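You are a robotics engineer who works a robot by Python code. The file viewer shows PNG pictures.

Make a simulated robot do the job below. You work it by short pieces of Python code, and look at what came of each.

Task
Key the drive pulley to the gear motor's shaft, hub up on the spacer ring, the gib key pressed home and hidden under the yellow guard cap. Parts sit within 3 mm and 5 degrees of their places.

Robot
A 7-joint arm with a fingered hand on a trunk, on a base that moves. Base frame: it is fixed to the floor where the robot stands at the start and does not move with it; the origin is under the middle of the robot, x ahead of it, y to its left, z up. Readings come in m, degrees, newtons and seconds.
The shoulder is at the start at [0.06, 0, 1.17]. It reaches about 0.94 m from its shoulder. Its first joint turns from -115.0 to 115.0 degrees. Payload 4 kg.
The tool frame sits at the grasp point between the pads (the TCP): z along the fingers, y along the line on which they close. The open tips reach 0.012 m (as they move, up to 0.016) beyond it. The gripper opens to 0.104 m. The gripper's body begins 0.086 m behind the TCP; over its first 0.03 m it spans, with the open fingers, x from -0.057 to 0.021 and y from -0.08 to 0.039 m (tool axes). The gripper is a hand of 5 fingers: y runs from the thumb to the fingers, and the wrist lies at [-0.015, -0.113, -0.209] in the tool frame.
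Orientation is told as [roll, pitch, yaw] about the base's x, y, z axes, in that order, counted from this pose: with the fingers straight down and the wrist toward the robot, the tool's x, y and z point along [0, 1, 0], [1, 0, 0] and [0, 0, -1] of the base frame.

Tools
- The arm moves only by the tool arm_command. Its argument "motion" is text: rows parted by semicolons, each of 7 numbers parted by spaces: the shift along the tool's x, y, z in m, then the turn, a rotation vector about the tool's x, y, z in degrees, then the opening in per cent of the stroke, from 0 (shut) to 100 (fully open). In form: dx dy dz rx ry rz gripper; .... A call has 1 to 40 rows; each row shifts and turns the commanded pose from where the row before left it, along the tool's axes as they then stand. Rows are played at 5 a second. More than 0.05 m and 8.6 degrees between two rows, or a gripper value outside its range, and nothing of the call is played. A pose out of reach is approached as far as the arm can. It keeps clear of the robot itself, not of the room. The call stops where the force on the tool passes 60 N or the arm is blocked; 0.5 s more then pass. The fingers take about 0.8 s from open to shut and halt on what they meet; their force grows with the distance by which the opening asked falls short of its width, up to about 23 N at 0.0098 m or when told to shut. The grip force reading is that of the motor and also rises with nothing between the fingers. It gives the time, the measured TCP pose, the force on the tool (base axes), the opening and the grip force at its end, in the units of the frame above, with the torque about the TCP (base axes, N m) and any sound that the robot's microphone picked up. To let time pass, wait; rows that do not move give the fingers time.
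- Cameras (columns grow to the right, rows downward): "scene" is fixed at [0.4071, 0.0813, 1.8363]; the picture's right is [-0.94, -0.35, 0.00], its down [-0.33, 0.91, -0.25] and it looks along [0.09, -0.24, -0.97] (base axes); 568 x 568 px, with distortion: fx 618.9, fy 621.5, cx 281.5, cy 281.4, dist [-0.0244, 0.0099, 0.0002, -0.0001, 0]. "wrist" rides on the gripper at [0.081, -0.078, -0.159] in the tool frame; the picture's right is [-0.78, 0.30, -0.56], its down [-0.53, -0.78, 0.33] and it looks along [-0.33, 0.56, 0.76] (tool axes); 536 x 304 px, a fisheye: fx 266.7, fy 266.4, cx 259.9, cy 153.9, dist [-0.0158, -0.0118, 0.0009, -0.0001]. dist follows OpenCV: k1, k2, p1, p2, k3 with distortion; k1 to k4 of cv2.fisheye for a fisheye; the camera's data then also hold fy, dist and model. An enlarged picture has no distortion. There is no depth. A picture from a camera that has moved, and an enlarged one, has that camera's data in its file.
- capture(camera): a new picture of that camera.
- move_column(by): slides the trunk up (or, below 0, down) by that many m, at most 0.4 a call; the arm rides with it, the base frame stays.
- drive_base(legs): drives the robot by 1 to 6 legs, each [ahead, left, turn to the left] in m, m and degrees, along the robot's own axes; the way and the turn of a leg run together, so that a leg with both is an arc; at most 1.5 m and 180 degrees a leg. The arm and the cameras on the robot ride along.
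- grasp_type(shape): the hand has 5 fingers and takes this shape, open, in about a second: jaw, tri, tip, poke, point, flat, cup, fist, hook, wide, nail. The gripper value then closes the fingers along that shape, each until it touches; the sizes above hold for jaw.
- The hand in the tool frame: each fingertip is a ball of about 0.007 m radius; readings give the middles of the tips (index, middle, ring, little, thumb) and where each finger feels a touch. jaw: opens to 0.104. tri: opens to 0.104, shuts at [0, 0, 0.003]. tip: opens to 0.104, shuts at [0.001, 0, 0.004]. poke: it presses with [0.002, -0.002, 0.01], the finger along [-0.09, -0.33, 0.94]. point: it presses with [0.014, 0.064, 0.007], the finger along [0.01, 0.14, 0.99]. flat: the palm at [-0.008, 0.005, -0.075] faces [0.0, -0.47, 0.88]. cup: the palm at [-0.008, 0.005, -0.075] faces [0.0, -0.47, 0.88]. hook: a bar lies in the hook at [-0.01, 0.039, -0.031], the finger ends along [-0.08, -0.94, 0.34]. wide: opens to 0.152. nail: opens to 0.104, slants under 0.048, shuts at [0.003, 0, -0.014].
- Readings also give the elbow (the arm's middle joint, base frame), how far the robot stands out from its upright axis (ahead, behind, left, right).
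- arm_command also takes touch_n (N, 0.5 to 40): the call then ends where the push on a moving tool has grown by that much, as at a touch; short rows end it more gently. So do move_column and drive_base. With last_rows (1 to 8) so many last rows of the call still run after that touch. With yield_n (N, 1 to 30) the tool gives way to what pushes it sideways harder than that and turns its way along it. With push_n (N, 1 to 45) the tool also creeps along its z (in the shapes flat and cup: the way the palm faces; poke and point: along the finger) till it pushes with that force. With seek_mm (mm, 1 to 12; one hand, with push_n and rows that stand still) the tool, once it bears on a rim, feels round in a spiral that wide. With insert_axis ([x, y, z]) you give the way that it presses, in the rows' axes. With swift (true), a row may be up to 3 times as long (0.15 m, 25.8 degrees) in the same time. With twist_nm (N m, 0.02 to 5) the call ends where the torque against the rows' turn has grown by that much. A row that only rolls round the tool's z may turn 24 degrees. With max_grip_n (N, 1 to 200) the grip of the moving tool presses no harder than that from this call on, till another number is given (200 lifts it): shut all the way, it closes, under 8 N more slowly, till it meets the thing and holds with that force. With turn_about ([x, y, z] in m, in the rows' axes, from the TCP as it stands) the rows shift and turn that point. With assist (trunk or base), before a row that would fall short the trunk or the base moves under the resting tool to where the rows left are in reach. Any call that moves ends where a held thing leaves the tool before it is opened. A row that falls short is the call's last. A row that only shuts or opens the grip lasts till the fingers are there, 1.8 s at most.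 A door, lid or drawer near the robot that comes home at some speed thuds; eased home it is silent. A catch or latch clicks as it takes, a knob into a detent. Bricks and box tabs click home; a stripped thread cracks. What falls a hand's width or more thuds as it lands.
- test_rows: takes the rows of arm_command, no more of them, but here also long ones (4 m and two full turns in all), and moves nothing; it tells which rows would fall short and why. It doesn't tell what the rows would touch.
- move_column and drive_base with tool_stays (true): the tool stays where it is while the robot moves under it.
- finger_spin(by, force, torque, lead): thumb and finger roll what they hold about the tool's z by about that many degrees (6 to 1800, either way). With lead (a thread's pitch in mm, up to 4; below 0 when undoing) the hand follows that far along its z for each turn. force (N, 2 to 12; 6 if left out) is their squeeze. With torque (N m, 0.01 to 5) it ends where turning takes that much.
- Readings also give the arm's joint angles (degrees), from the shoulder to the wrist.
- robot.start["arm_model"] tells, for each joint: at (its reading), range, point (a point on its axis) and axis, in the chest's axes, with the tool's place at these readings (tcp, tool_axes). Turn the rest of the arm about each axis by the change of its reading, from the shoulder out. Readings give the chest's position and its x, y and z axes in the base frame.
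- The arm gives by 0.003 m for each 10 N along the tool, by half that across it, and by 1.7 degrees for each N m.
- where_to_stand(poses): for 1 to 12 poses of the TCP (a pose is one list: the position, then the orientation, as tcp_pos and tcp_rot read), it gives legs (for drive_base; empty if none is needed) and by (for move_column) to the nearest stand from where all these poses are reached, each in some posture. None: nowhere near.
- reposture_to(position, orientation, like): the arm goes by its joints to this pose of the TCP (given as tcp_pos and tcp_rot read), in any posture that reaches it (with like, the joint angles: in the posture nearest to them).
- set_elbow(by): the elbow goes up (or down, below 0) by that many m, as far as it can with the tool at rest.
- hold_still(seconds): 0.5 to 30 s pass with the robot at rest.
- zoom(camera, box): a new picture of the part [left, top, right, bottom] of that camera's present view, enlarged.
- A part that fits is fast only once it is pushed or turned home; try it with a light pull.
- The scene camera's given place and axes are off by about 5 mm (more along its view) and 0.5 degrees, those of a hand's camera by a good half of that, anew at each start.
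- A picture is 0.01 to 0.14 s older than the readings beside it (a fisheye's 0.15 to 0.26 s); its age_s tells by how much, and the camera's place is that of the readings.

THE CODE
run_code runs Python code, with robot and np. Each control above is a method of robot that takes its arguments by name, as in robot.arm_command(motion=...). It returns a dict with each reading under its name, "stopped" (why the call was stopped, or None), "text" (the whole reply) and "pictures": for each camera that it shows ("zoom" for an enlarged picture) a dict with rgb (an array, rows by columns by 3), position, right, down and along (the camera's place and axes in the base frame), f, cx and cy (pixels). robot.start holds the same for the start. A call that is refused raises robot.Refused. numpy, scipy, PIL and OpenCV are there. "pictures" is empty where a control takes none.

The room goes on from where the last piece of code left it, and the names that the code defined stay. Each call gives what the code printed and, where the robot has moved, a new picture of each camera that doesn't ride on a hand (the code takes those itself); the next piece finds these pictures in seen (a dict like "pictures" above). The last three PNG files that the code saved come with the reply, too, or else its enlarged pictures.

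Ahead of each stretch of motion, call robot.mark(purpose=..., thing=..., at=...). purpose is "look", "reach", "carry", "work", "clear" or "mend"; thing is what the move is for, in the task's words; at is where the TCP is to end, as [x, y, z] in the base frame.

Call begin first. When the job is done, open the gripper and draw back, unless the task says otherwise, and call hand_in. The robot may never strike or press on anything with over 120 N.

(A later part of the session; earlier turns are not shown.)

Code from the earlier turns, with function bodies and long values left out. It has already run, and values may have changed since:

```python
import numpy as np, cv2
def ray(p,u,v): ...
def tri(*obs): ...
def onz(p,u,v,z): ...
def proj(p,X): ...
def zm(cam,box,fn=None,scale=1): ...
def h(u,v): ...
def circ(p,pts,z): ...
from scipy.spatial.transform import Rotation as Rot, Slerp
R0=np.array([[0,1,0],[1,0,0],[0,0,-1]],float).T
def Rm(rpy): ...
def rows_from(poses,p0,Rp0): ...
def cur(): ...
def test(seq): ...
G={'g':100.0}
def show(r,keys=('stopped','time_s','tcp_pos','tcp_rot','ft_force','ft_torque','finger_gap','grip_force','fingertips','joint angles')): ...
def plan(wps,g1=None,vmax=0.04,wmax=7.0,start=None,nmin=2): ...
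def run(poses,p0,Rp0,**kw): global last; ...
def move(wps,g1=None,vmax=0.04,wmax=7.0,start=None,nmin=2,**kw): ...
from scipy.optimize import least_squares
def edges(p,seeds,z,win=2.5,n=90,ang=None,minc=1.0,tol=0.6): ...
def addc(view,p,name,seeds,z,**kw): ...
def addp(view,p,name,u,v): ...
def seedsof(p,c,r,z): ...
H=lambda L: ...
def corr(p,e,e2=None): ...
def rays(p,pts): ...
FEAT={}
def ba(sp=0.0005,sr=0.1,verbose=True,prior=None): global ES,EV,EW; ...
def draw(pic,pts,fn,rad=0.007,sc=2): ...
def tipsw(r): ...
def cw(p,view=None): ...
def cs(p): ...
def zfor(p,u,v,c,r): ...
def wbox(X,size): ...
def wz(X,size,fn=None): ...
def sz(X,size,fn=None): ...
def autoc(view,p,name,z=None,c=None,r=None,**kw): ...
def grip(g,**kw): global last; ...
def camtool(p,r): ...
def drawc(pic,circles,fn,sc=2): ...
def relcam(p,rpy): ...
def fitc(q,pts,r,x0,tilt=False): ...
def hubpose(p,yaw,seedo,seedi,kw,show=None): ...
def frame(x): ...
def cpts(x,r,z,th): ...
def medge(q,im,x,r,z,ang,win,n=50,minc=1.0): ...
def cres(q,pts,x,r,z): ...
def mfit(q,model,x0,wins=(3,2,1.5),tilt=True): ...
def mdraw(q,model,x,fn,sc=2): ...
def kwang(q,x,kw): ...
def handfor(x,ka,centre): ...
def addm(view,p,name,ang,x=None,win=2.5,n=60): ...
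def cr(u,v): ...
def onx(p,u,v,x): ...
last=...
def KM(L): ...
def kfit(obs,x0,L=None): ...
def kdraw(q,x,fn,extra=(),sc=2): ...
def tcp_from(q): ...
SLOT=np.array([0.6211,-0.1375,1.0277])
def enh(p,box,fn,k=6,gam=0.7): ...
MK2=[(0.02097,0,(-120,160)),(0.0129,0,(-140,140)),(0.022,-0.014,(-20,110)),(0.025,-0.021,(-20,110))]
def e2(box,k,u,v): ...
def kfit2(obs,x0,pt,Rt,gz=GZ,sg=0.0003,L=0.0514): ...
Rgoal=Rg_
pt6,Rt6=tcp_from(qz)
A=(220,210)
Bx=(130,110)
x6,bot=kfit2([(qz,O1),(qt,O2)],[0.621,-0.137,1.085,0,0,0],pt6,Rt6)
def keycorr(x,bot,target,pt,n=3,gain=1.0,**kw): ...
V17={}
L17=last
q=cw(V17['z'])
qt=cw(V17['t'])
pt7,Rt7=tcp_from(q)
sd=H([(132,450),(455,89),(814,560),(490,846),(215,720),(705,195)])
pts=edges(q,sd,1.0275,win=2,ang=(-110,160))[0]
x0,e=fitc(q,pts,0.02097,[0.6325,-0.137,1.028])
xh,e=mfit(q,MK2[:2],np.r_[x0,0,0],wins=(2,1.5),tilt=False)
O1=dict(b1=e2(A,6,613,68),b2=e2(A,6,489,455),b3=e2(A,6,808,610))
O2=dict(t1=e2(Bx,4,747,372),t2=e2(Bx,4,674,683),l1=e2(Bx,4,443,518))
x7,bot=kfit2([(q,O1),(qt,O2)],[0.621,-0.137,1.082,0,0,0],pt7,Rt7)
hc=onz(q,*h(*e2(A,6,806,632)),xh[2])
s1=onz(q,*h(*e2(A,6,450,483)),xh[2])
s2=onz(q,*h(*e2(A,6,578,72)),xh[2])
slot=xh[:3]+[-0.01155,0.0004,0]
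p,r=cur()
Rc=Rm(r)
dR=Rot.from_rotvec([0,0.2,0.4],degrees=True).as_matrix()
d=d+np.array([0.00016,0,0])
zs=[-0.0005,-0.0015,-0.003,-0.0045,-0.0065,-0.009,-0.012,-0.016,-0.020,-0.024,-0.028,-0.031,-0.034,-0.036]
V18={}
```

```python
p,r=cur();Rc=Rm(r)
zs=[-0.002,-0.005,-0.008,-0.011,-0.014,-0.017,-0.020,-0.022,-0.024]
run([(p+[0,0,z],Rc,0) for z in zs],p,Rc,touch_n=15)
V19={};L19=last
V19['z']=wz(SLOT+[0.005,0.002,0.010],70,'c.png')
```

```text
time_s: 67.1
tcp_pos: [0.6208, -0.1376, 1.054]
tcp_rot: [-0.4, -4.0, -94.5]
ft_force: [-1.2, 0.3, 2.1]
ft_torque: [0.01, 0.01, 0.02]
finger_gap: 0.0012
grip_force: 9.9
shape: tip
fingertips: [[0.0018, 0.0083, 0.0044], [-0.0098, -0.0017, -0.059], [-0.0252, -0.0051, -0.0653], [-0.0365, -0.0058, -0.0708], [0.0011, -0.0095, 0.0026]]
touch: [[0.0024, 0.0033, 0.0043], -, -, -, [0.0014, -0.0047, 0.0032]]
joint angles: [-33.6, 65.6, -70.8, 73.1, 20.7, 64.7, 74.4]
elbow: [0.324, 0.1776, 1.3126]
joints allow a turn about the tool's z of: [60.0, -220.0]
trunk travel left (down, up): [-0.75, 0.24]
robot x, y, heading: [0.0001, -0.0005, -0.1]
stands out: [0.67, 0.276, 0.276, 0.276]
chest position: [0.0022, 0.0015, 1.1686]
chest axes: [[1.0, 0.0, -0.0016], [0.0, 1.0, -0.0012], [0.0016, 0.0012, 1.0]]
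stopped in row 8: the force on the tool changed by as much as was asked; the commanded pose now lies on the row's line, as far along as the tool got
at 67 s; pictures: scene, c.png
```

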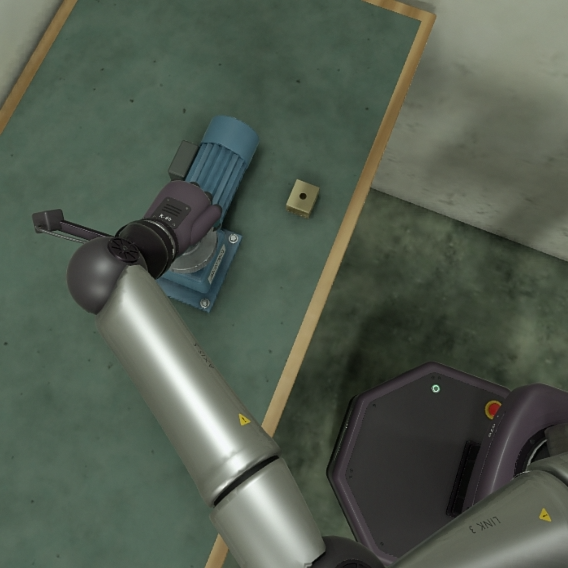

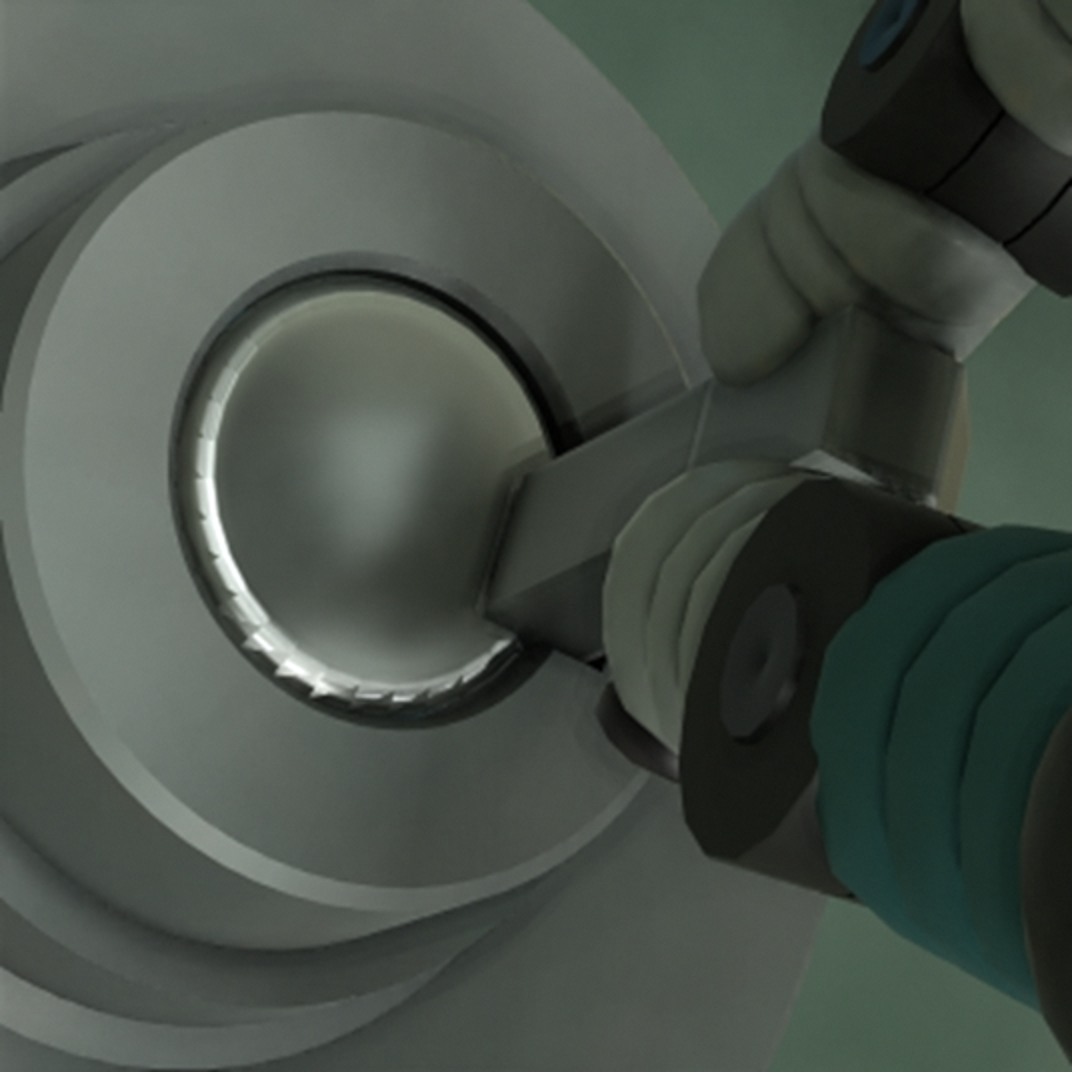

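```python
grip(20)
fdir=np.array([-0.09,-0.33,0.94]);fdir/=np.linalg.norm(fdir)
Ry=Rm([0,0,-80]);a=Ry@fdir;ax=np.cross(a,[0,0,-1]);Rpk=Rot.from_rotvec(ax/np.linalg.norm(ax)*np.arccos(-a[2])).as_matrix()@Ry
rpk=Rot.from_matrix(Rpk@R0.T).as_euler('xyz',degrees=True);print(rpk)
PK=np.array([0.002,-0.002,0.01])
ktop=np.array([0.6211,-0.1375,1.059])
pe=ktop+[0,0,0.018]-Rpk@PK;print(pe)
p,r=cur()
robot.mark(purpose='reach',thing='gib key',at=[float(v) for v in ktop-Rpk@PK])
pl=plan([(p+[0,0,0.018],r+[0,1,2]),(pe,rpk)],vmax=0.015,wmax=6)
t=robot.test_rows(motion=rows_from(*pl))['text'];print(t)
if t.startswith('every row'):
    run(*pl)
    last=robot.grasp_type(shape='poke');print(last['text']);G['g']=100
    V20={};L20=last
    V20['w']=wz(ktop+[0,0,-0.005],110,'a.png')
    V20['s']=sz(ktop,70,'b.png')
```

```text
time_s: 68.5
tcp_pos: [0.6184, -0.138, 1.0527]
tcp_rot: [-0.7, -3.7, -94.6]
ft_force: [-0.4, 0.3, -0.1]
mean force: [-0.24, 0.36, 0.69]
ft_torque: [0.02, -0.01, -0.01]
finger_gap: 0.0222
grip_force: 0.2
shape: tip
fingertips: [[0.0007, 0.0189, 0.004], [-0.0078, -0.0048, -0.0476], [-0.0249, -0.0068, -0.0561], [-0.0365, -0.0082, -0.0631], [-0.0003, -0.0185, 0.0031]]
joint angles: [-33.6, 65.4, -70.6, 73.2, 20.8, 64.9, 74.1]
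elbow: [0.3249, 0.1783, 1.3139]
joints allow a turn about the tool's z of: [60.0, -220.0]
trunk travel left (down, up): [-0.75, 0.24]
robot x, y, heading: [0.0001, -0.0005, -0.1]
stands out: [0.67, 0.276, 0.276, 0.276]
chest position: [0.0027, 0.0013, 1.1687]
chest axes: [[1.0, 0.0, -0.002], [0.0, 1.0, -0.001], [0.002, 0.001, 1.0]]
[  5.4691 -19.2628 -80.9288]
[ 0.618  -0.1366  1.0869]
every row is in reach
fingertips at the last pose, as now bent (base frame): [[0.622, -0.153, 1.089], [0.603, -0.117, 1.13], [0.585, -0.116, 1.135], [0.572, -0.115, 1.14], [0.616, -0.12, 1.078]]
time_s: 70.5
tcp_pos: [0.6193, -0.1359, 1.0876]
tcp_rot: [5.3, -19.4, -80.9]
ft_force: [0.3, 0.1, 0.0]
ft_torque: [0.01, -0.02, 0.02]
finger_gap: 0.0221
grip_force: 0.1
shape: tip
fingertips: [[0.0007, 0.0189, 0.004], [-0.0078, -0.004, -0.0463], [-0.0244, -0.0064, -0.055], [-0.0366, -0.0091, -0.0619], [-0.0003, -0.0185, 0.0031]]
joint angles: [-47.0, 66.6, -77.9, 88.1, 14.7, 42.9, 72.8]
elbow: [0.2784, 0.2336, 1.3089]
joints allow a turn about the tool's z of: [110.0, -80.0]
trunk travel left (down, up): [-0.75, 0.24]
robot x, y, heading: [0.0001, -0.0005, -0.1]
stands out: [0.637, 0.276, 0.32, 0.276]
chest position: [0.0024, 0.0017, 1.1688]
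chest axes: [[1.0, 0.0, -0.0017], [0.0, 1.0, -0.0013], [0.0017, 0.0013, 1.0]]
time_s: 72.0
tcp_pos: [0.6191, -0.1358, 1.0876]
tcp_rot: [5.3, -19.4, -81.0]
ft_force: [-0.7, 0.2, 0.1]
ft_torque: [0.0, -0.03, -0.01]
finger_gap: 0.0001
grip_force: 0.0
shape: poke
fingertips: [[0.0014, 0.003, 0.0035], [-0.009, -0.0028, -0.0421], [-0.0246, -0.008, -0.0495], [-0.0365, -0.0091, -0.0568], [0.0114, -0.0004, -0.0371]]
joint angles: [-47.0, 66.7, -77.9, 88.2, 14.7, 43.0, 72.8]
elbow: [0.2784, 0.2336, 1.3089]
trunk travel left (down, up): [-0.75, 0.24]
robot x, y, heading: [0.0001, -0.0005, -0.1]
stands out: [0.637, 0.276, 0.321, 0.276]
chest position: [0.0024, 0.0016, 1.1687]
chest axes: [[1.0, 0.0, -0.0017], [0.0, 1.0, -0.0013], [0.0017, 0.0013, 1.0]]
at 72 s; pictures: scene, a.png, b.png
```

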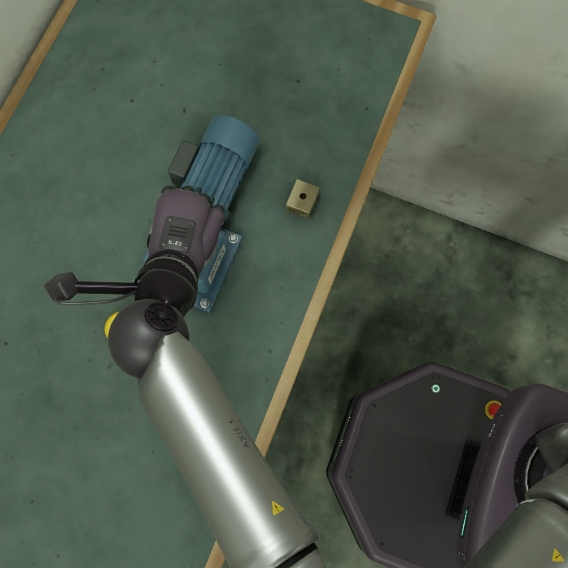

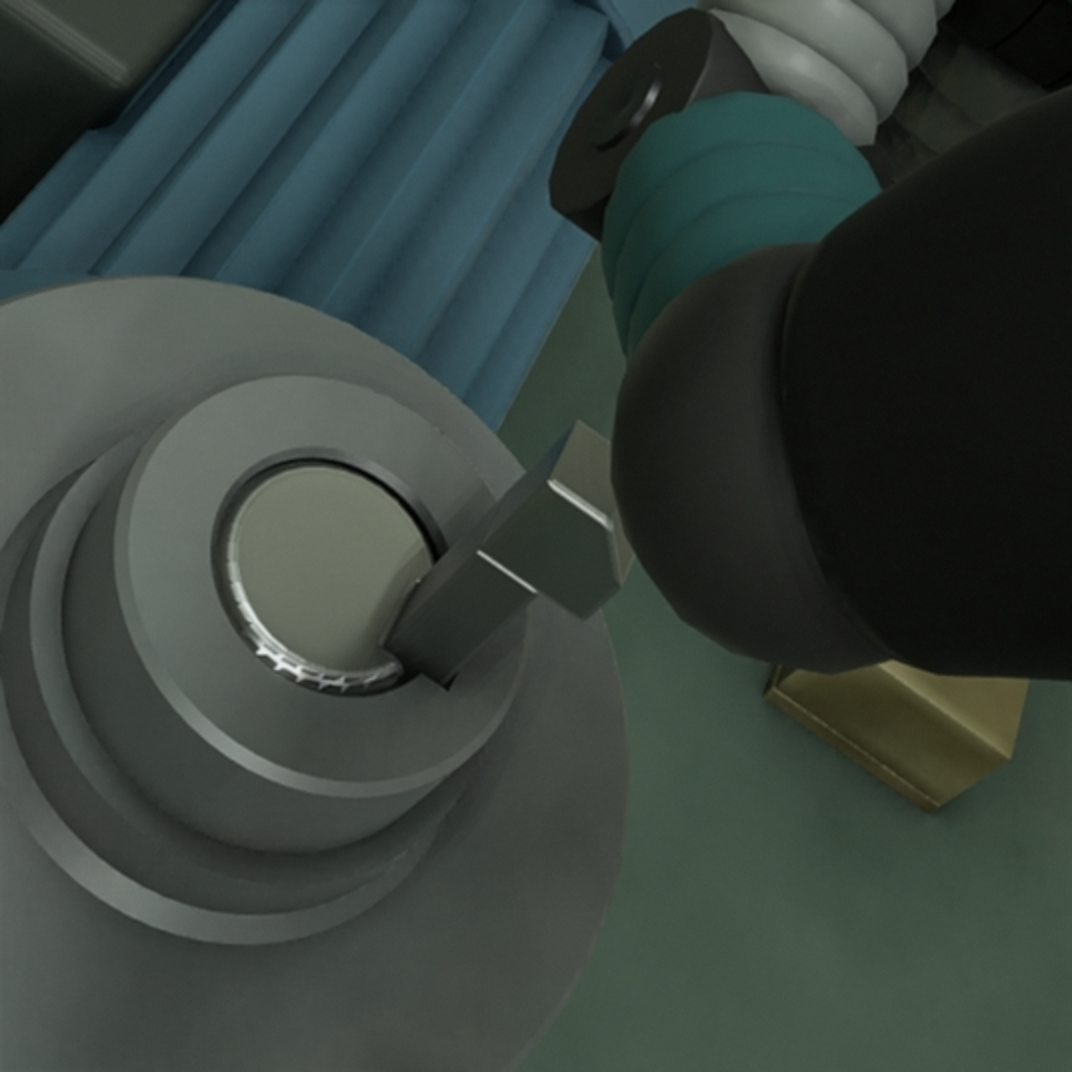

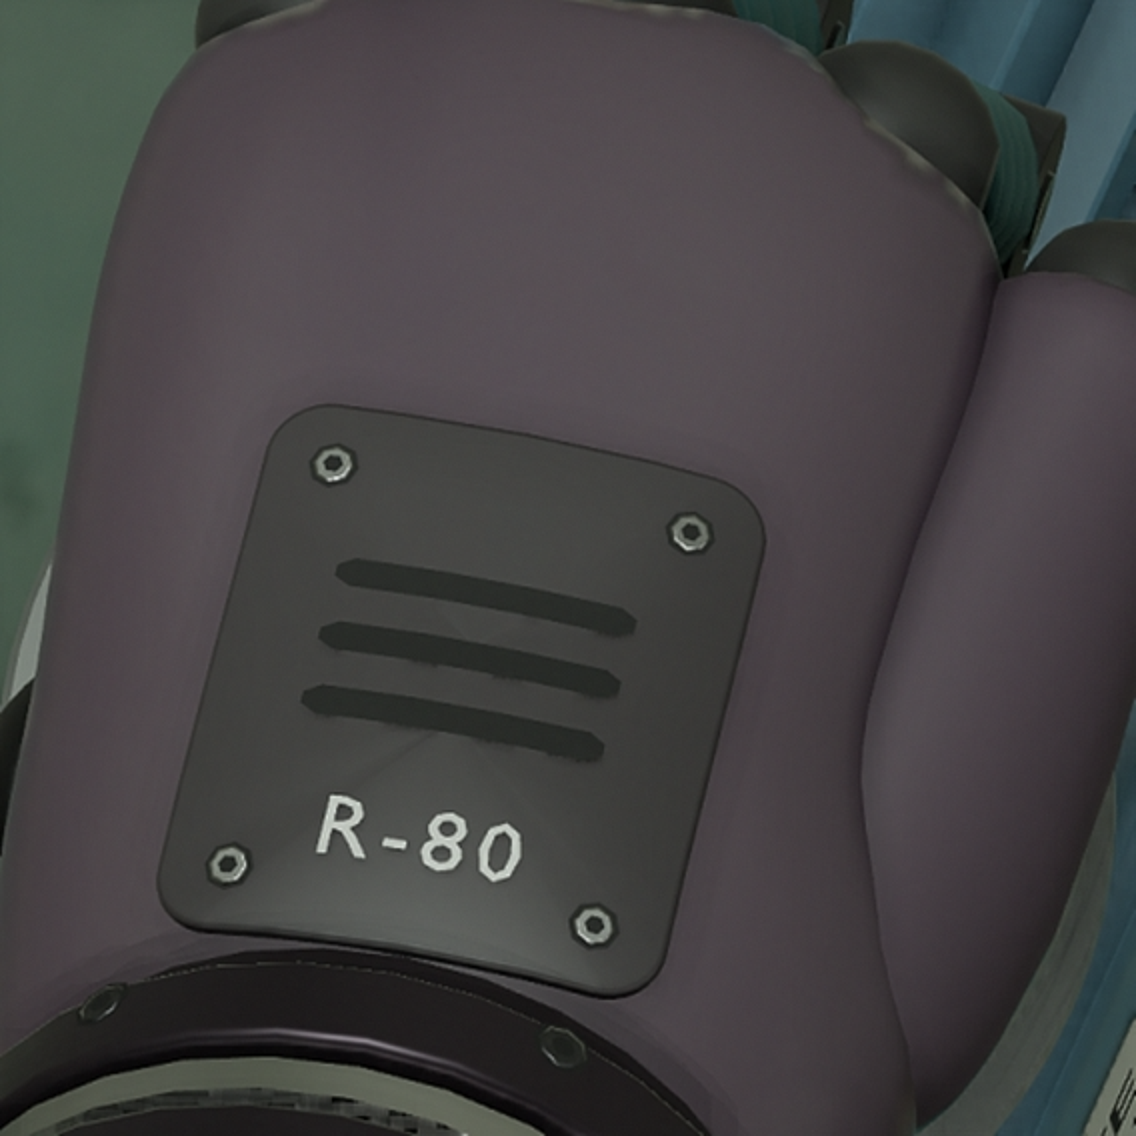

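```python
q=cw(V20['w']);pt8,Rt8=tcp_from(q)
sd=H([(129,540),(300,376),(525,650),(350,781),(190,690),(440,430)])
pts=edges(q,sd,1.0275,win=2,ang=(-100,160))[0]
x0,e=fitc(q,pts,0.02097,[0.6325,-0.137,1.028])
xh,e=mfit(q,MK2[:2],np.r_[x0,0,0],wins=(2,1.5),tilt=False);print(xh[:3],e)
slot=xh[:3]+[-0.01155,0.0004,0]
def keyheight(q,slot,O):
    M=KM(0.0514)
    f=lambda y:np.concatenate([proj(q,slot+[y[1],y[2],y[0]]+Rgoal@np.array(M[n]))-h(*u) for n,u in O.items()]+[y[1:]/0.0003])
    s_=least_squares(f,[0.03,0,0],x_scale=1e-3);print('key top over hub',s_.x,'rms',np.sqrt((s_.fun**2).mean()));return slot+[s_.x[1],s_.x[2],s_.x[0]]
kt=keyheight(q,slot,dict(t1=(577,421),t2=(547,481),t3=(611,527),l2=(477,551),n2=(620,584)))
tip=pt8+Rt8@(np.array(L20['fingertips'][0])+[-0.0016,0.0005,0])
print('key top',kt,'tip',tip,'diff',kt-tip)
print('by readings',tipsw(L20)[0])
```

```text
[ 0.6321 -0.1365  1.0272] [(49, -0.02), (48, 0.06)]
key top over hub [ 0.0322  0.0006 -0.0003] rms 0.9755898262395611
key top [ 0.6212 -0.1364  1.0594] tip [ 0.621  -0.1398  1.0844] diff [ 0.0002  0.0034 -0.025 ]
by readings [ 0.6214 -0.1394  1.0854]
at 72 s; pictures: none, as the robot has not moved
```

```python
robot.mark(purpose='work',thing='gib key',at=[0.6193,-0.133,1.051])
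p,r=cur();Rc=Rm(r);d=np.array([0.0001,0.003,0])
run([(p+d*min(1,(i+1)/2)+[0,0,z],Rc,100) for i,z in enumerate([-0.004,-0.009,-0.013,-0.016,-0.018,-0.020,-0.022,-0.024])],p,Rc,touch_n=3)
V21={};L21=last
V21['w']=wz(kt+[0,0,-0.012],110,'a.png')
```

```text
time_s: 74.2
tcp_pos: [0.6192, -0.1326, 1.0668]
tcp_rot: [5.3, -19.4, -81.0]
ft_force: [-0.1, 1.4, 2.5]
ft_torque: [0.03, 0.0, 0.03]
finger_gap: 0.0001
grip_force: 0.0
shape: poke
fingertips: [[0.0018, -0.0003, 0.0024], [-0.0087, -0.0042, -0.0466], [-0.0256, -0.0062, -0.0548], [-0.0365, -0.0081, -0.0621], [0.0056, -0.0032, -0.0411]]
touch: [[0.001, 0.0013, 0.0092], -, -, -, -]
joint angles: [-47.0, 68.6, -76.7, 88.7, 15.5, 41.7, 74.3]
elbow: [0.2842, 0.2399, 1.2968]
joints allow a turn about the tool's z of: [120.0, -80.0]
trunk travel left (down, up): [-0.75, 0.24]
robot x, y, heading: [0.0001, -0.0005, -0.1]
stands out: [0.637, 0.276, 0.324, 0.276]
chest position: [0.0019, 0.0009, 1.1689]
chest axes: [[1.0, 0.0001, -0.0015], [-0.0001, 1.0, -0.0014], [0.0015, 0.0014, 1.0]]
stopped in row 8: the force on the tool changed by as much as was asked; the commanded pose now lies on the row's line, as far along as the tool got
at 74 s; pictures: scene, a.png
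```

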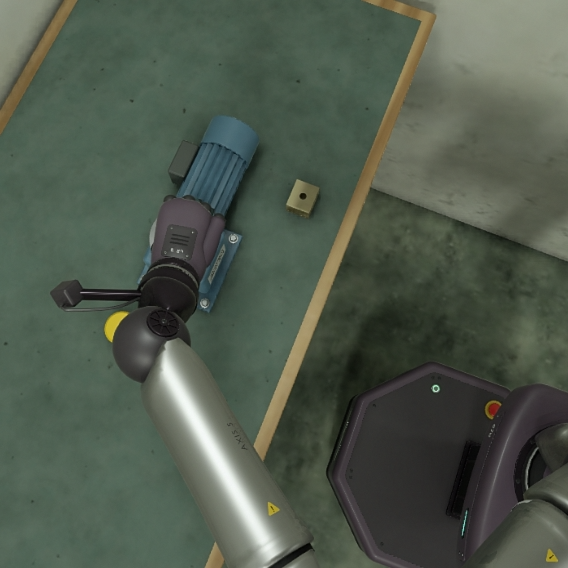

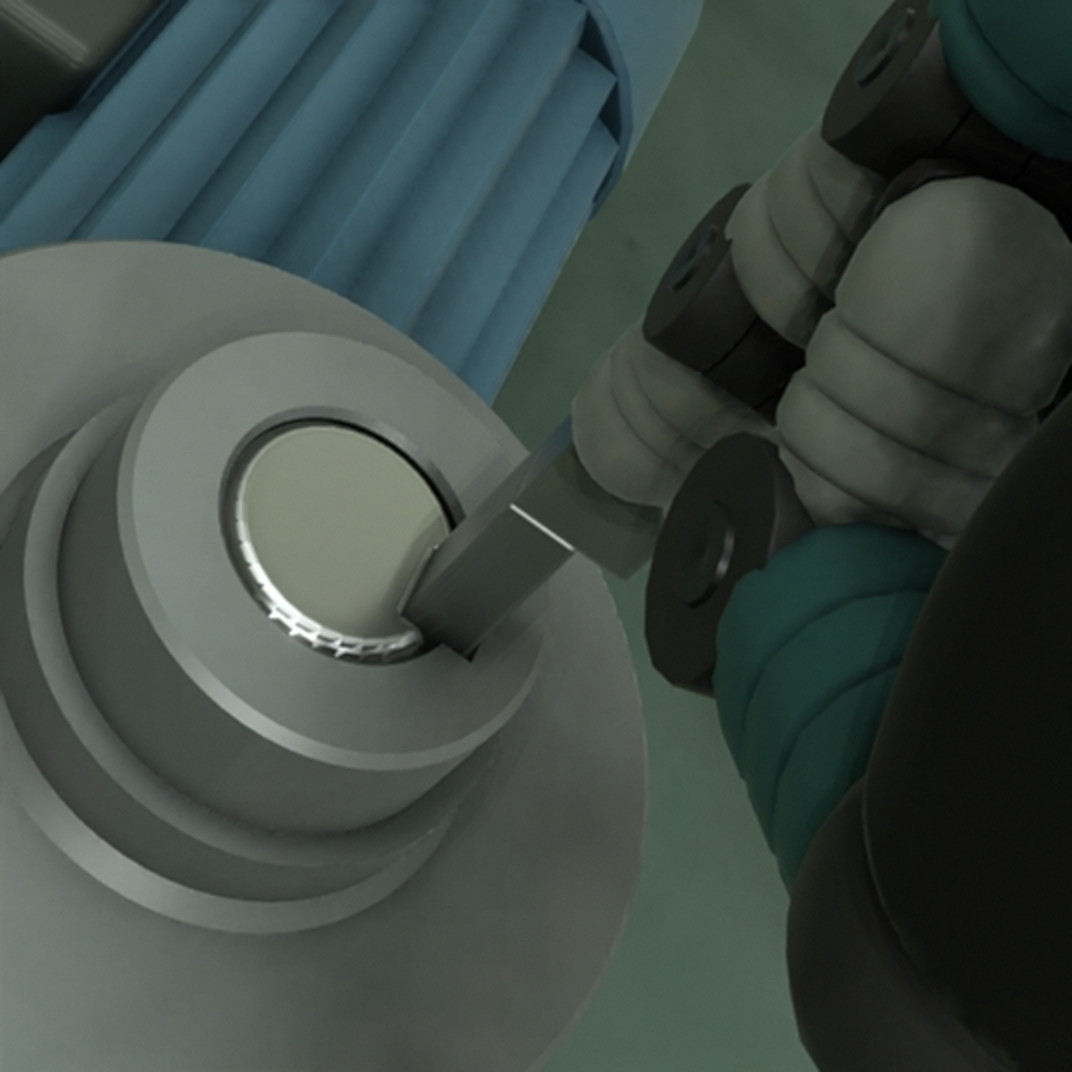

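```python
q=cw(V21['w']);pt9,Rt9=tcp_from(q)
sd=H([(132,490),(310,332),(544,630),(370,754),(200,660),(450,390)])
pts=edges(q,sd,1.0275,win=2,ang=(-100,160))[0]
x0,e=fitc(q,pts,0.02097,[0.6325,-0.137,1.028])
xh,e=mfit(q,MK2[:2],np.r_[x0,0,0],wins=(2,1.5),tilt=False);print(xh[:3],e)
slot=xh[:3]+[-0.01155,0.0004,0]
kt=keyheight(q,slot,dict(l2=(510,505)))
tip=pt9+Rt9@(np.array(L21['fingertips'][0])+[-0.0016,0.0005,0]);tch=pt9+Rt9@(np.array(L21['touch'][0])+[-0.0016,0.0005,0])
print('key top',kt,'tip',tip,'diff',kt-tip,'touch-key',tch-kt)
for dz in (0.005,0.007,0.009): print(dz,onz(q,*h(655,420),kt[2]+dz)-kt)
kdraw(q,np.r_[kt,Rot.from_matrix(Rgoal).as_rotvec(),0.0514],'a.png',extra=[tip,tch])
```

```text
[ 0.6321 -0.1372  1.0285] [(50, -0.02), (48, 0.04)]
key top over hub [ 0.0323  0.0004 -0.0001] rms 0.7293288868879657
key top [ 0.6209 -0.1369  1.0608] tip [ 0.6208 -0.1343  1.0653] diff [ 0.0001 -0.0026 -0.0046] touch-key [ 0.0003 -0.0012 -0.0014]
0.005 [0.0005 0.004  0.005 ]
0.007 [0.0011 0.0061 0.007 ]
0.009 [0.0018 0.0082 0.009 ]
at 74 s; pictures: a.png
```

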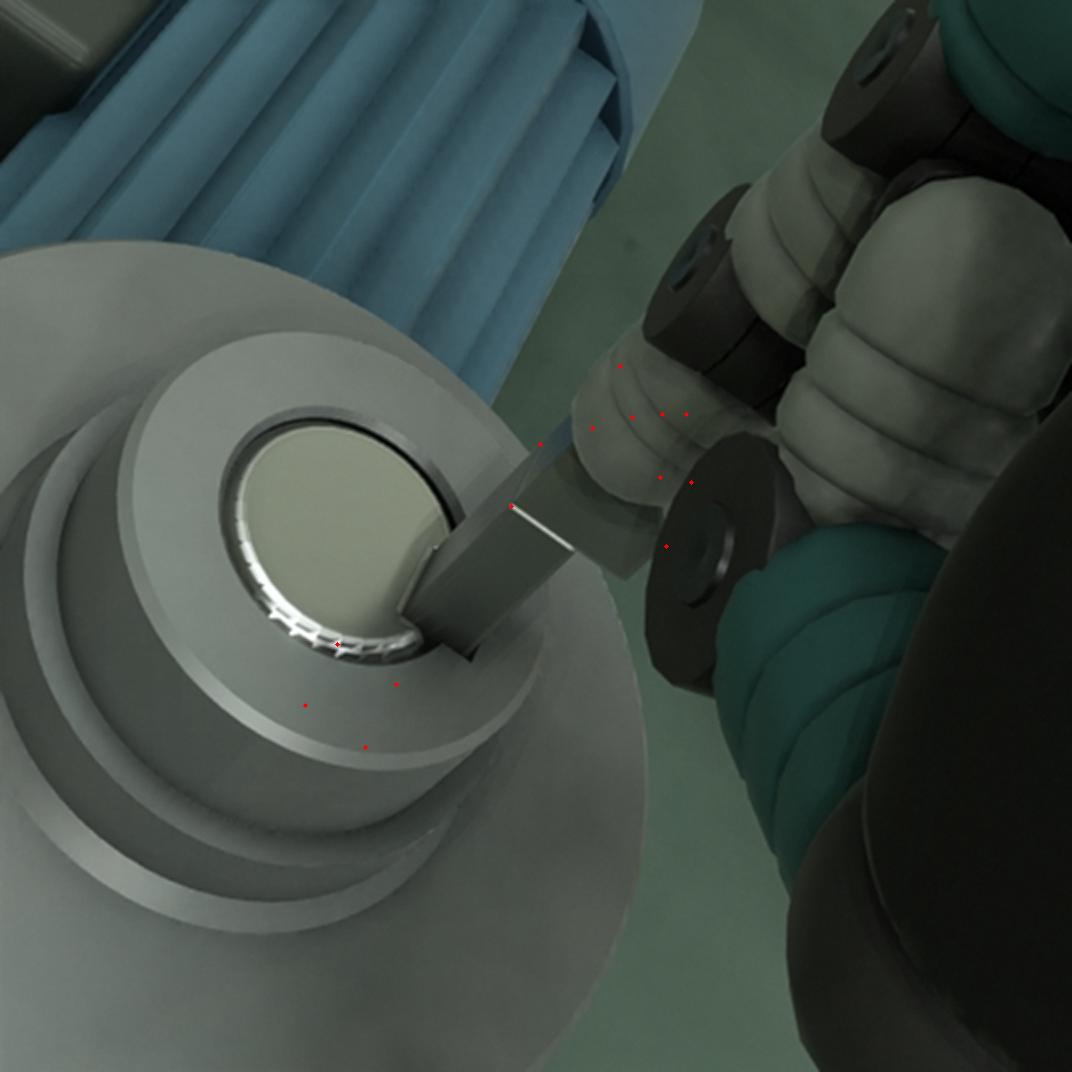

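```python
p,r=cur();Rc=Rm(r)
seq=[(0,-0.0008,0.002),(0,-0.003,0.003),(0,-0.004,0.002),(0,-0.004,0),(0,-0.004,-0.002),(0,-0.004,-0.004),(0,-0.004,-0.006)]
run([(p+np.array(s_),Rc,100) for s_ in seq],p,Rc)
V22={};L22=last
V22['w']=wz(kt+[0,0,-0.012],110,'a.png')
print(Rm(last['tcp_rot'])@(np.array(last['touch'][0])-last['fingertips'][0]))
```

```text
time_s: 76.0
tcp_pos: [0.6201, -0.1358, 1.0641]
tcp_rot: [5.5, -19.5, -81.1]
ft_force: [0.0, -1.7, 8.1]
ft_torque: [-0.03, -0.01, -0.01]
finger_gap: 0.0001
grip_force: 0.1
shape: poke
fingertips: [[0.002, 0.0001, 0.0034], [-0.0087, -0.0042, -0.0466], [-0.0256, -0.0062, -0.0548], [-0.0365, -0.0081, -0.0621], [0.0056, -0.0032, -0.0411]]
touch: [[0.002, -0.0018, 0.0064], -, -, -, -]
joint angles: [-46.7, 68.8, -76.5, 88.8, 15.5, 41.1, 74.5]
elbow: [0.2838, 0.241, 1.2967]
joints allow a turn about the tool's z of: [120.0, -80.0]
trunk travel left (down, up): [-0.75, 0.24]
robot x, y, heading: [0.0001, -0.0005, -0.1]
stands out: [0.637, 0.276, 0.323, 0.276]
chest position: [0.0014, 0.001, 1.1693]
chest axes: [[1.0, -0.0001, -0.001], [0.0001, 1.0, -0.0014], [0.001, 0.0014, 1.0]]
[ 0.0002  0.0008 -0.0034]
at 76 s; pictures: scene, a.png
```

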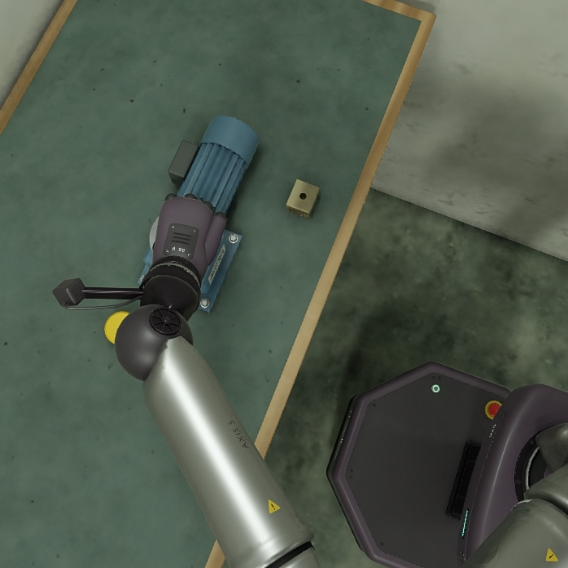

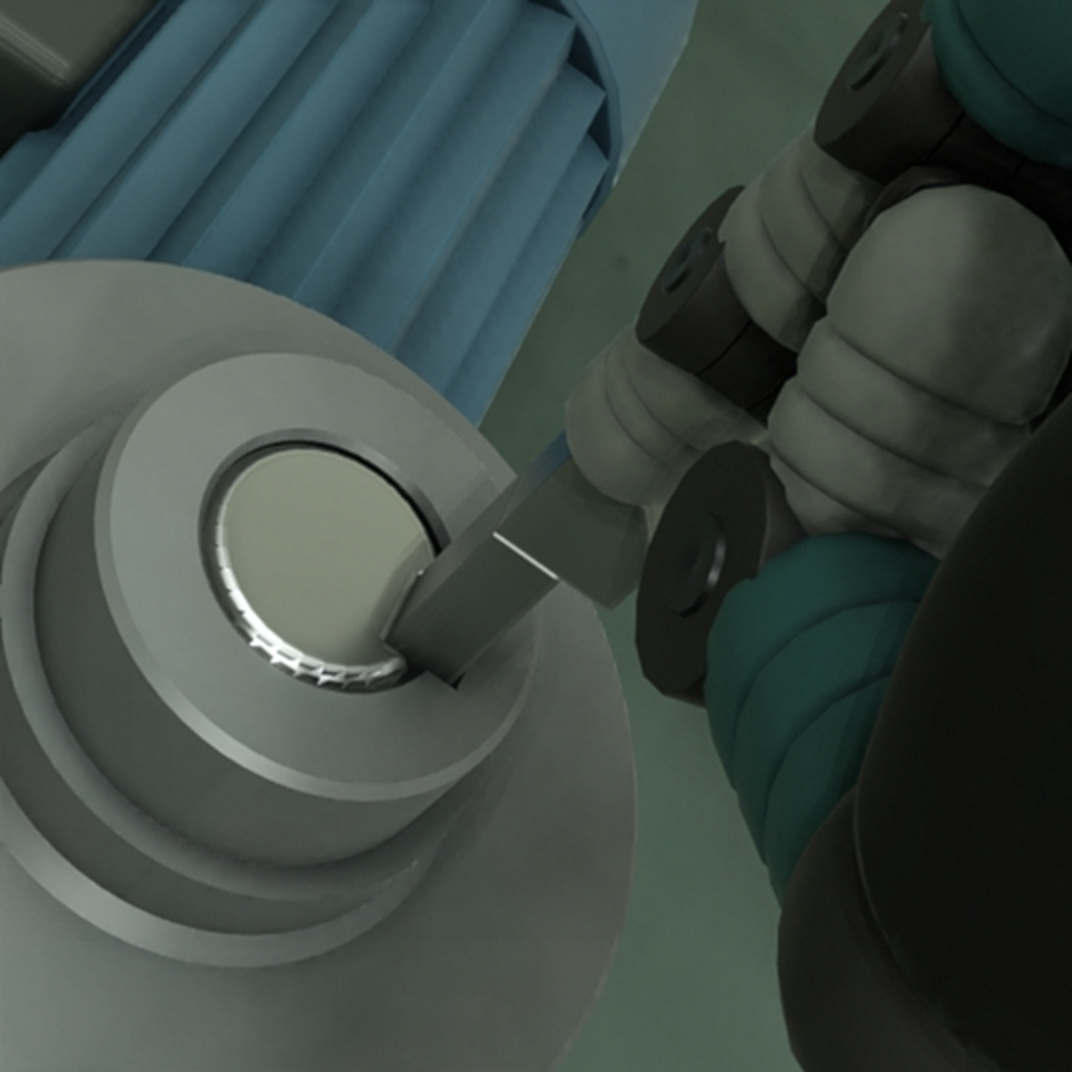

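```python
p,r=cur();Rc=Rm(r);n=14
run([(p+np.array([0,-0.0018*min(1,(i+1)/8),-0.002*(i+1)]),Rc,100) for i in range(n)],p,Rc,touch_n=30)
V23={};L23=last
V23['w']=wz(kt+[0,0,-0.022],100,'a.png')
```

```text
time_s: 79.5
tcp_pos: [0.6199, -0.1366, 1.0483]
tcp_rot: [6.1, -19.8, -81.1]
ft_force: [-0.5, 3.8, 30.0]
ft_torque: [-0.02, -0.05, 0.01]
finger_gap: 0.0001
grip_force: 0.1
shape: poke
fingertips: [[0.002, 0.0001, 0.0034], [-0.0087, -0.0042, -0.0466], [-0.0256, -0.0062, -0.0548], [-0.0365, -0.0081, -0.0621], [0.0056, -0.0032, -0.0411]]
touch: [[0.0022, -0.0012, 0.0058], -, -, -, -]
joint angles: [-46.4, 70.7, -75.4, 89.3, 16.2, 39.1, 75.9]
elbow: [0.2875, 0.2397, 1.286]
joints allow a turn about the tool's z of: [120.0, -80.0]
trunk travel left (down, up): [-0.75, 0.24]
robot x, y, heading: [0.0001, -0.0005, -0.1]
stands out: [0.635, 0.276, 0.325, 0.276]
chest position: [-0.0015, 0.0032, 1.1708]
chest axes: [[1.0, 0.0, 0.0008], [0.0, 1.0, -0.0022], [-0.0008, 0.0022, 1.0]]
heard: snap
at 80 s; pictures: scene, a.png
```

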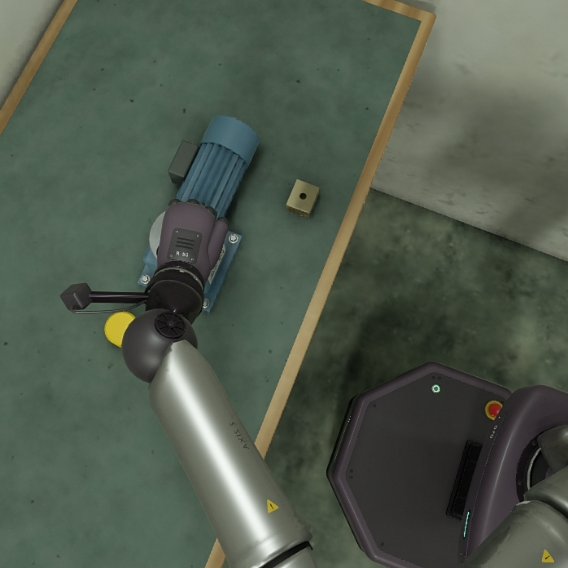

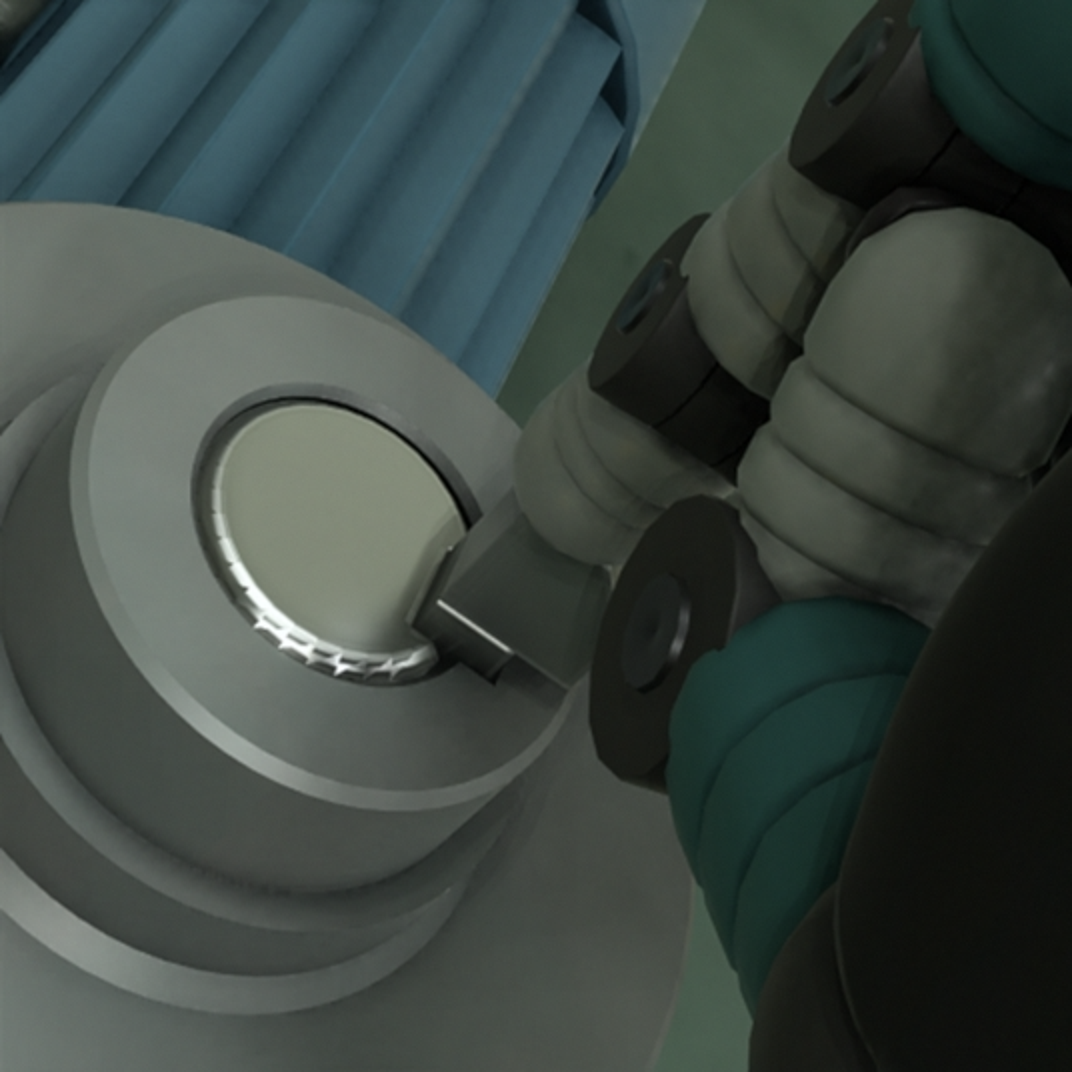

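```python
q=cw(V23['w'])
sd=H([(89,480),(270,296),(400,791),(200,705),(440,355),(520,750)])
pts=edges(q,sd,1.0275,win=2,ang=(-100,160))[0]
x0,e=fitc(q,pts,0.02097,[0.6325,-0.137,1.028])
xh,e=mfit(q,MK2[:2],np.r_[x0,0,0],wins=(2,1.5),tilt=False);print(xh[:3],e)
slot=xh[:3]+[-0.01155,0.0004,0]
kt=keyheight(q,slot,dict(l2=(436,600)))
print('depth of visible tip',0.0514-(kt[2]-slot[2]),'keyway depth',FEAT['kwt1'][2]-FEAT['kwb1'][2])
```

```text
[ 0.6316 -0.136   1.0262] [(47, -0.02), (48, 0.03)]
key top over hub [ 0.0167  0.0003 -0.0001] rms 0.5338988794818289
depth of visible tip 0.034736013377051456 keyway depth 0.03612255115423202
at 80 s; pictures: none, as the robot has not moved
```

```python
p,r=cur();Rc=Rm(r)
run([(p+np.array([0,0,-0.002*(i+1)]),Rc,100) for i in range(3)],p,Rc)
V24={};L24=last
V24['w']=wz(kt+[0,0,-0.007],100,'a.png')
```

```text
time_s: 80.5
tcp_pos: [0.6184, -0.1366, 1.0479]
tcp_rot: [6.3, -20.2, -81.1]
ft_force: [0.4, 5.2, 38.6]
ft_torque: [-0.07, -0.09, 0.03]
finger_gap: 0.0001
grip_force: 0.0
shape: poke
fingertips: [[0.0013, 0.0023, 0.0041], [-0.0087, -0.0042, -0.0466], [-0.0256, -0.0062, -0.0548], [-0.0365, -0.0081, -0.0621], [0.0056, -0.0032, -0.0411]]
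touch: [[0.0025, 0.0007, 0.0068], -, -, -, -]
joint angles: [-46.6, 71.0, -75.4, 89.4, 16.3, 38.8, 76.2]
elbow: [0.288, 0.24, 1.2843]
joints allow a turn about the tool's z of: [120.0, -80.0]
trunk travel left (down, up): [-0.75, 0.24]
robot x, y, heading: [0.0001, -0.0005, -0.1]
stands out: [0.635, 0.276, 0.327, 0.276]
chest position: [-0.0012, 0.0027, 1.1703]
chest axes: [[1.0, 0.0002, 0.0014], [-0.0002, 1.0, -0.0027], [-0.0014, 0.0027, 1.0]]
at 81 s; pictures: scene, a.png
```

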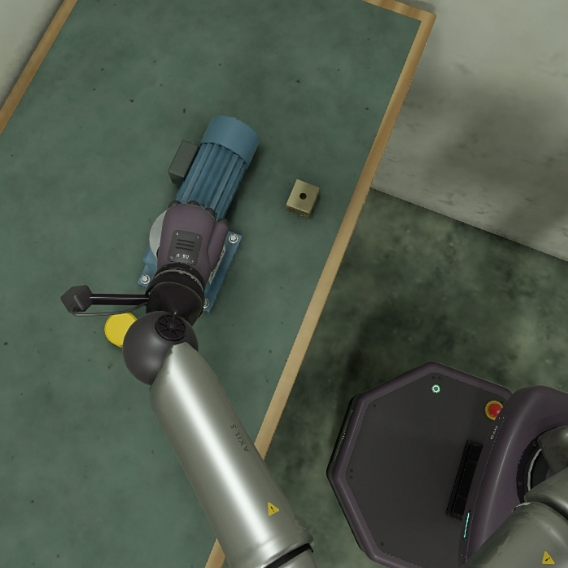

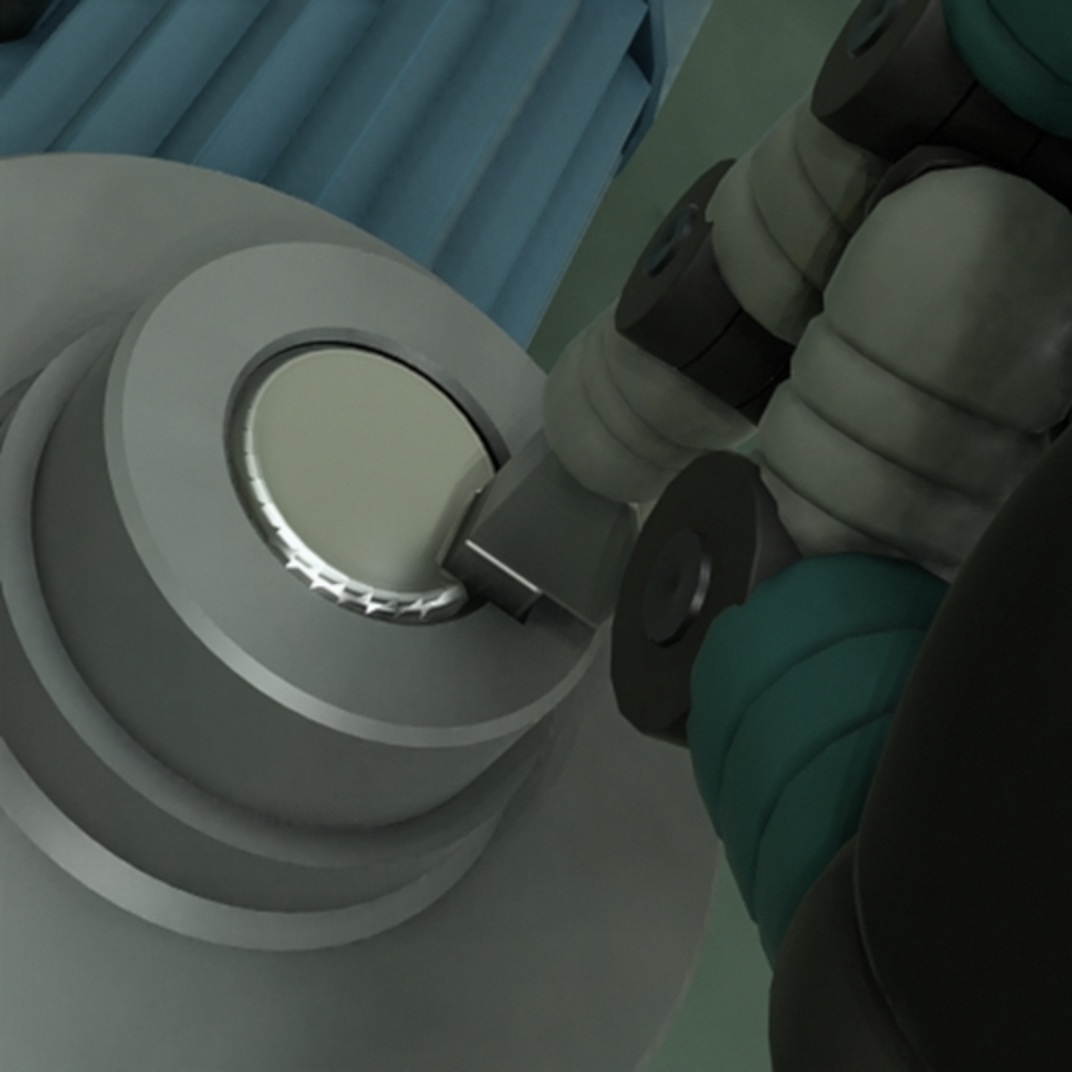

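```python
robot.mark(purpose='clear',thing='gib key',at=[0.632,-0.115,1.095])
move([((0.6192,-0.1384,1.062),[5.3,-19.4,-81]),((0.632,-0.115,1.097),[3,-10,-68])],vmax=0.025,start=(np.array([0.6192,-0.1384,1.0255]),np.array([5.3,-19.4,-81.0])))
robot.mark(purpose='reach',thing='yellow guard cap',at=[0.6865,0.004,0.909])
last=robot.grasp_type(shape='tri');G['g']=100
move([((0.672,-0.025,1.05),-35),((0.6865,0.003,0.975),-20),((0.6865,0.004,0.94),-20)],g1=68,vmax=0.035)
V25={};L25=last
V25['w']=wz([0.6865,0.004,0.915],130,'a.png')
V25['s']=sz([0.6327,-0.1375,1.03],50,'b.png')
```

```text
time_s: 82.4
tcp_pos: [0.6298, -0.1144, 1.0989]
tcp_rot: [2.9, -10.2, -68.1]
ft_force: [-0.3, 0.0, 0.0]
ft_torque: [-0.04, -0.02, 0.01]
finger_gap: 0.0001
grip_force: 0.2
shape: poke
fingertips: [[0.0021, -0.0003, 0.0029], [-0.0087, -0.0042, -0.0466], [-0.0256, -0.0062, -0.0548], [-0.0365, -0.0081, -0.0621], [0.0056, -0.0032, -0.0411]]
joint angles: [-43.6, 54.3, -70.1, 88.0, 14.1, 39.1, 58.1]
elbow: [0.2668, 0.1945, 1.3742]
joints allow a turn about the tool's z of: [100.0, -210.0]
trunk travel left (down, up): [-0.75, 0.24]
robot x, y, heading: [0.0001, -0.0005, -0.1]
stands out: [0.658, 0.276, 0.282, 0.276]
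chest position: [0.0027, 0.0016, 1.1699]
chest axes: [[1.0, 0.0001, -0.0017], [-0.0001, 1.0, -0.0011], [0.0017, 0.0011, 1.0]]
time_s: 86.0
tcp_pos: [0.6884, 0.0039, 0.9403]
tcp_rot: [-0.1, -0.1, -20.0]
ft_force: [0.4, -0.3, 0.1]
ft_torque: [0.04, 0.0, 0.0]
finger_gap: 0.0723
grip_force: 0.1
shape: tri
fingertips: [[0.0082, 0.042, 0.0047], [-0.009, 0.0416, 0.0037], [-0.0256, -0.0062, -0.0548], [-0.0369, -0.0072, -0.061], [-0.0001, -0.043, 0.0028]]
joint angles: [-21.4, 53.1, -27.6, 85.2, 18.0, 12.2, 14.0]
elbow: [0.3188, 0.1008, 1.383]
joints allow a turn about the tool's z of: [110.0, -130.0]
trunk travel left (down, up): [-0.75, 0.24]
robot x, y, heading: [0.0001, -0.0005, -0.1]
stands out: [0.755, 0.276, 0.276, 0.276]
chest position: [0.003, 0.0015, 1.17]
chest axes: [[1.0, 0.0, -0.002], [0.0, 1.0, -0.001], [0.002, 0.001, 1.0]]
at 86 s; pictures: scene, a.png, b.png
```

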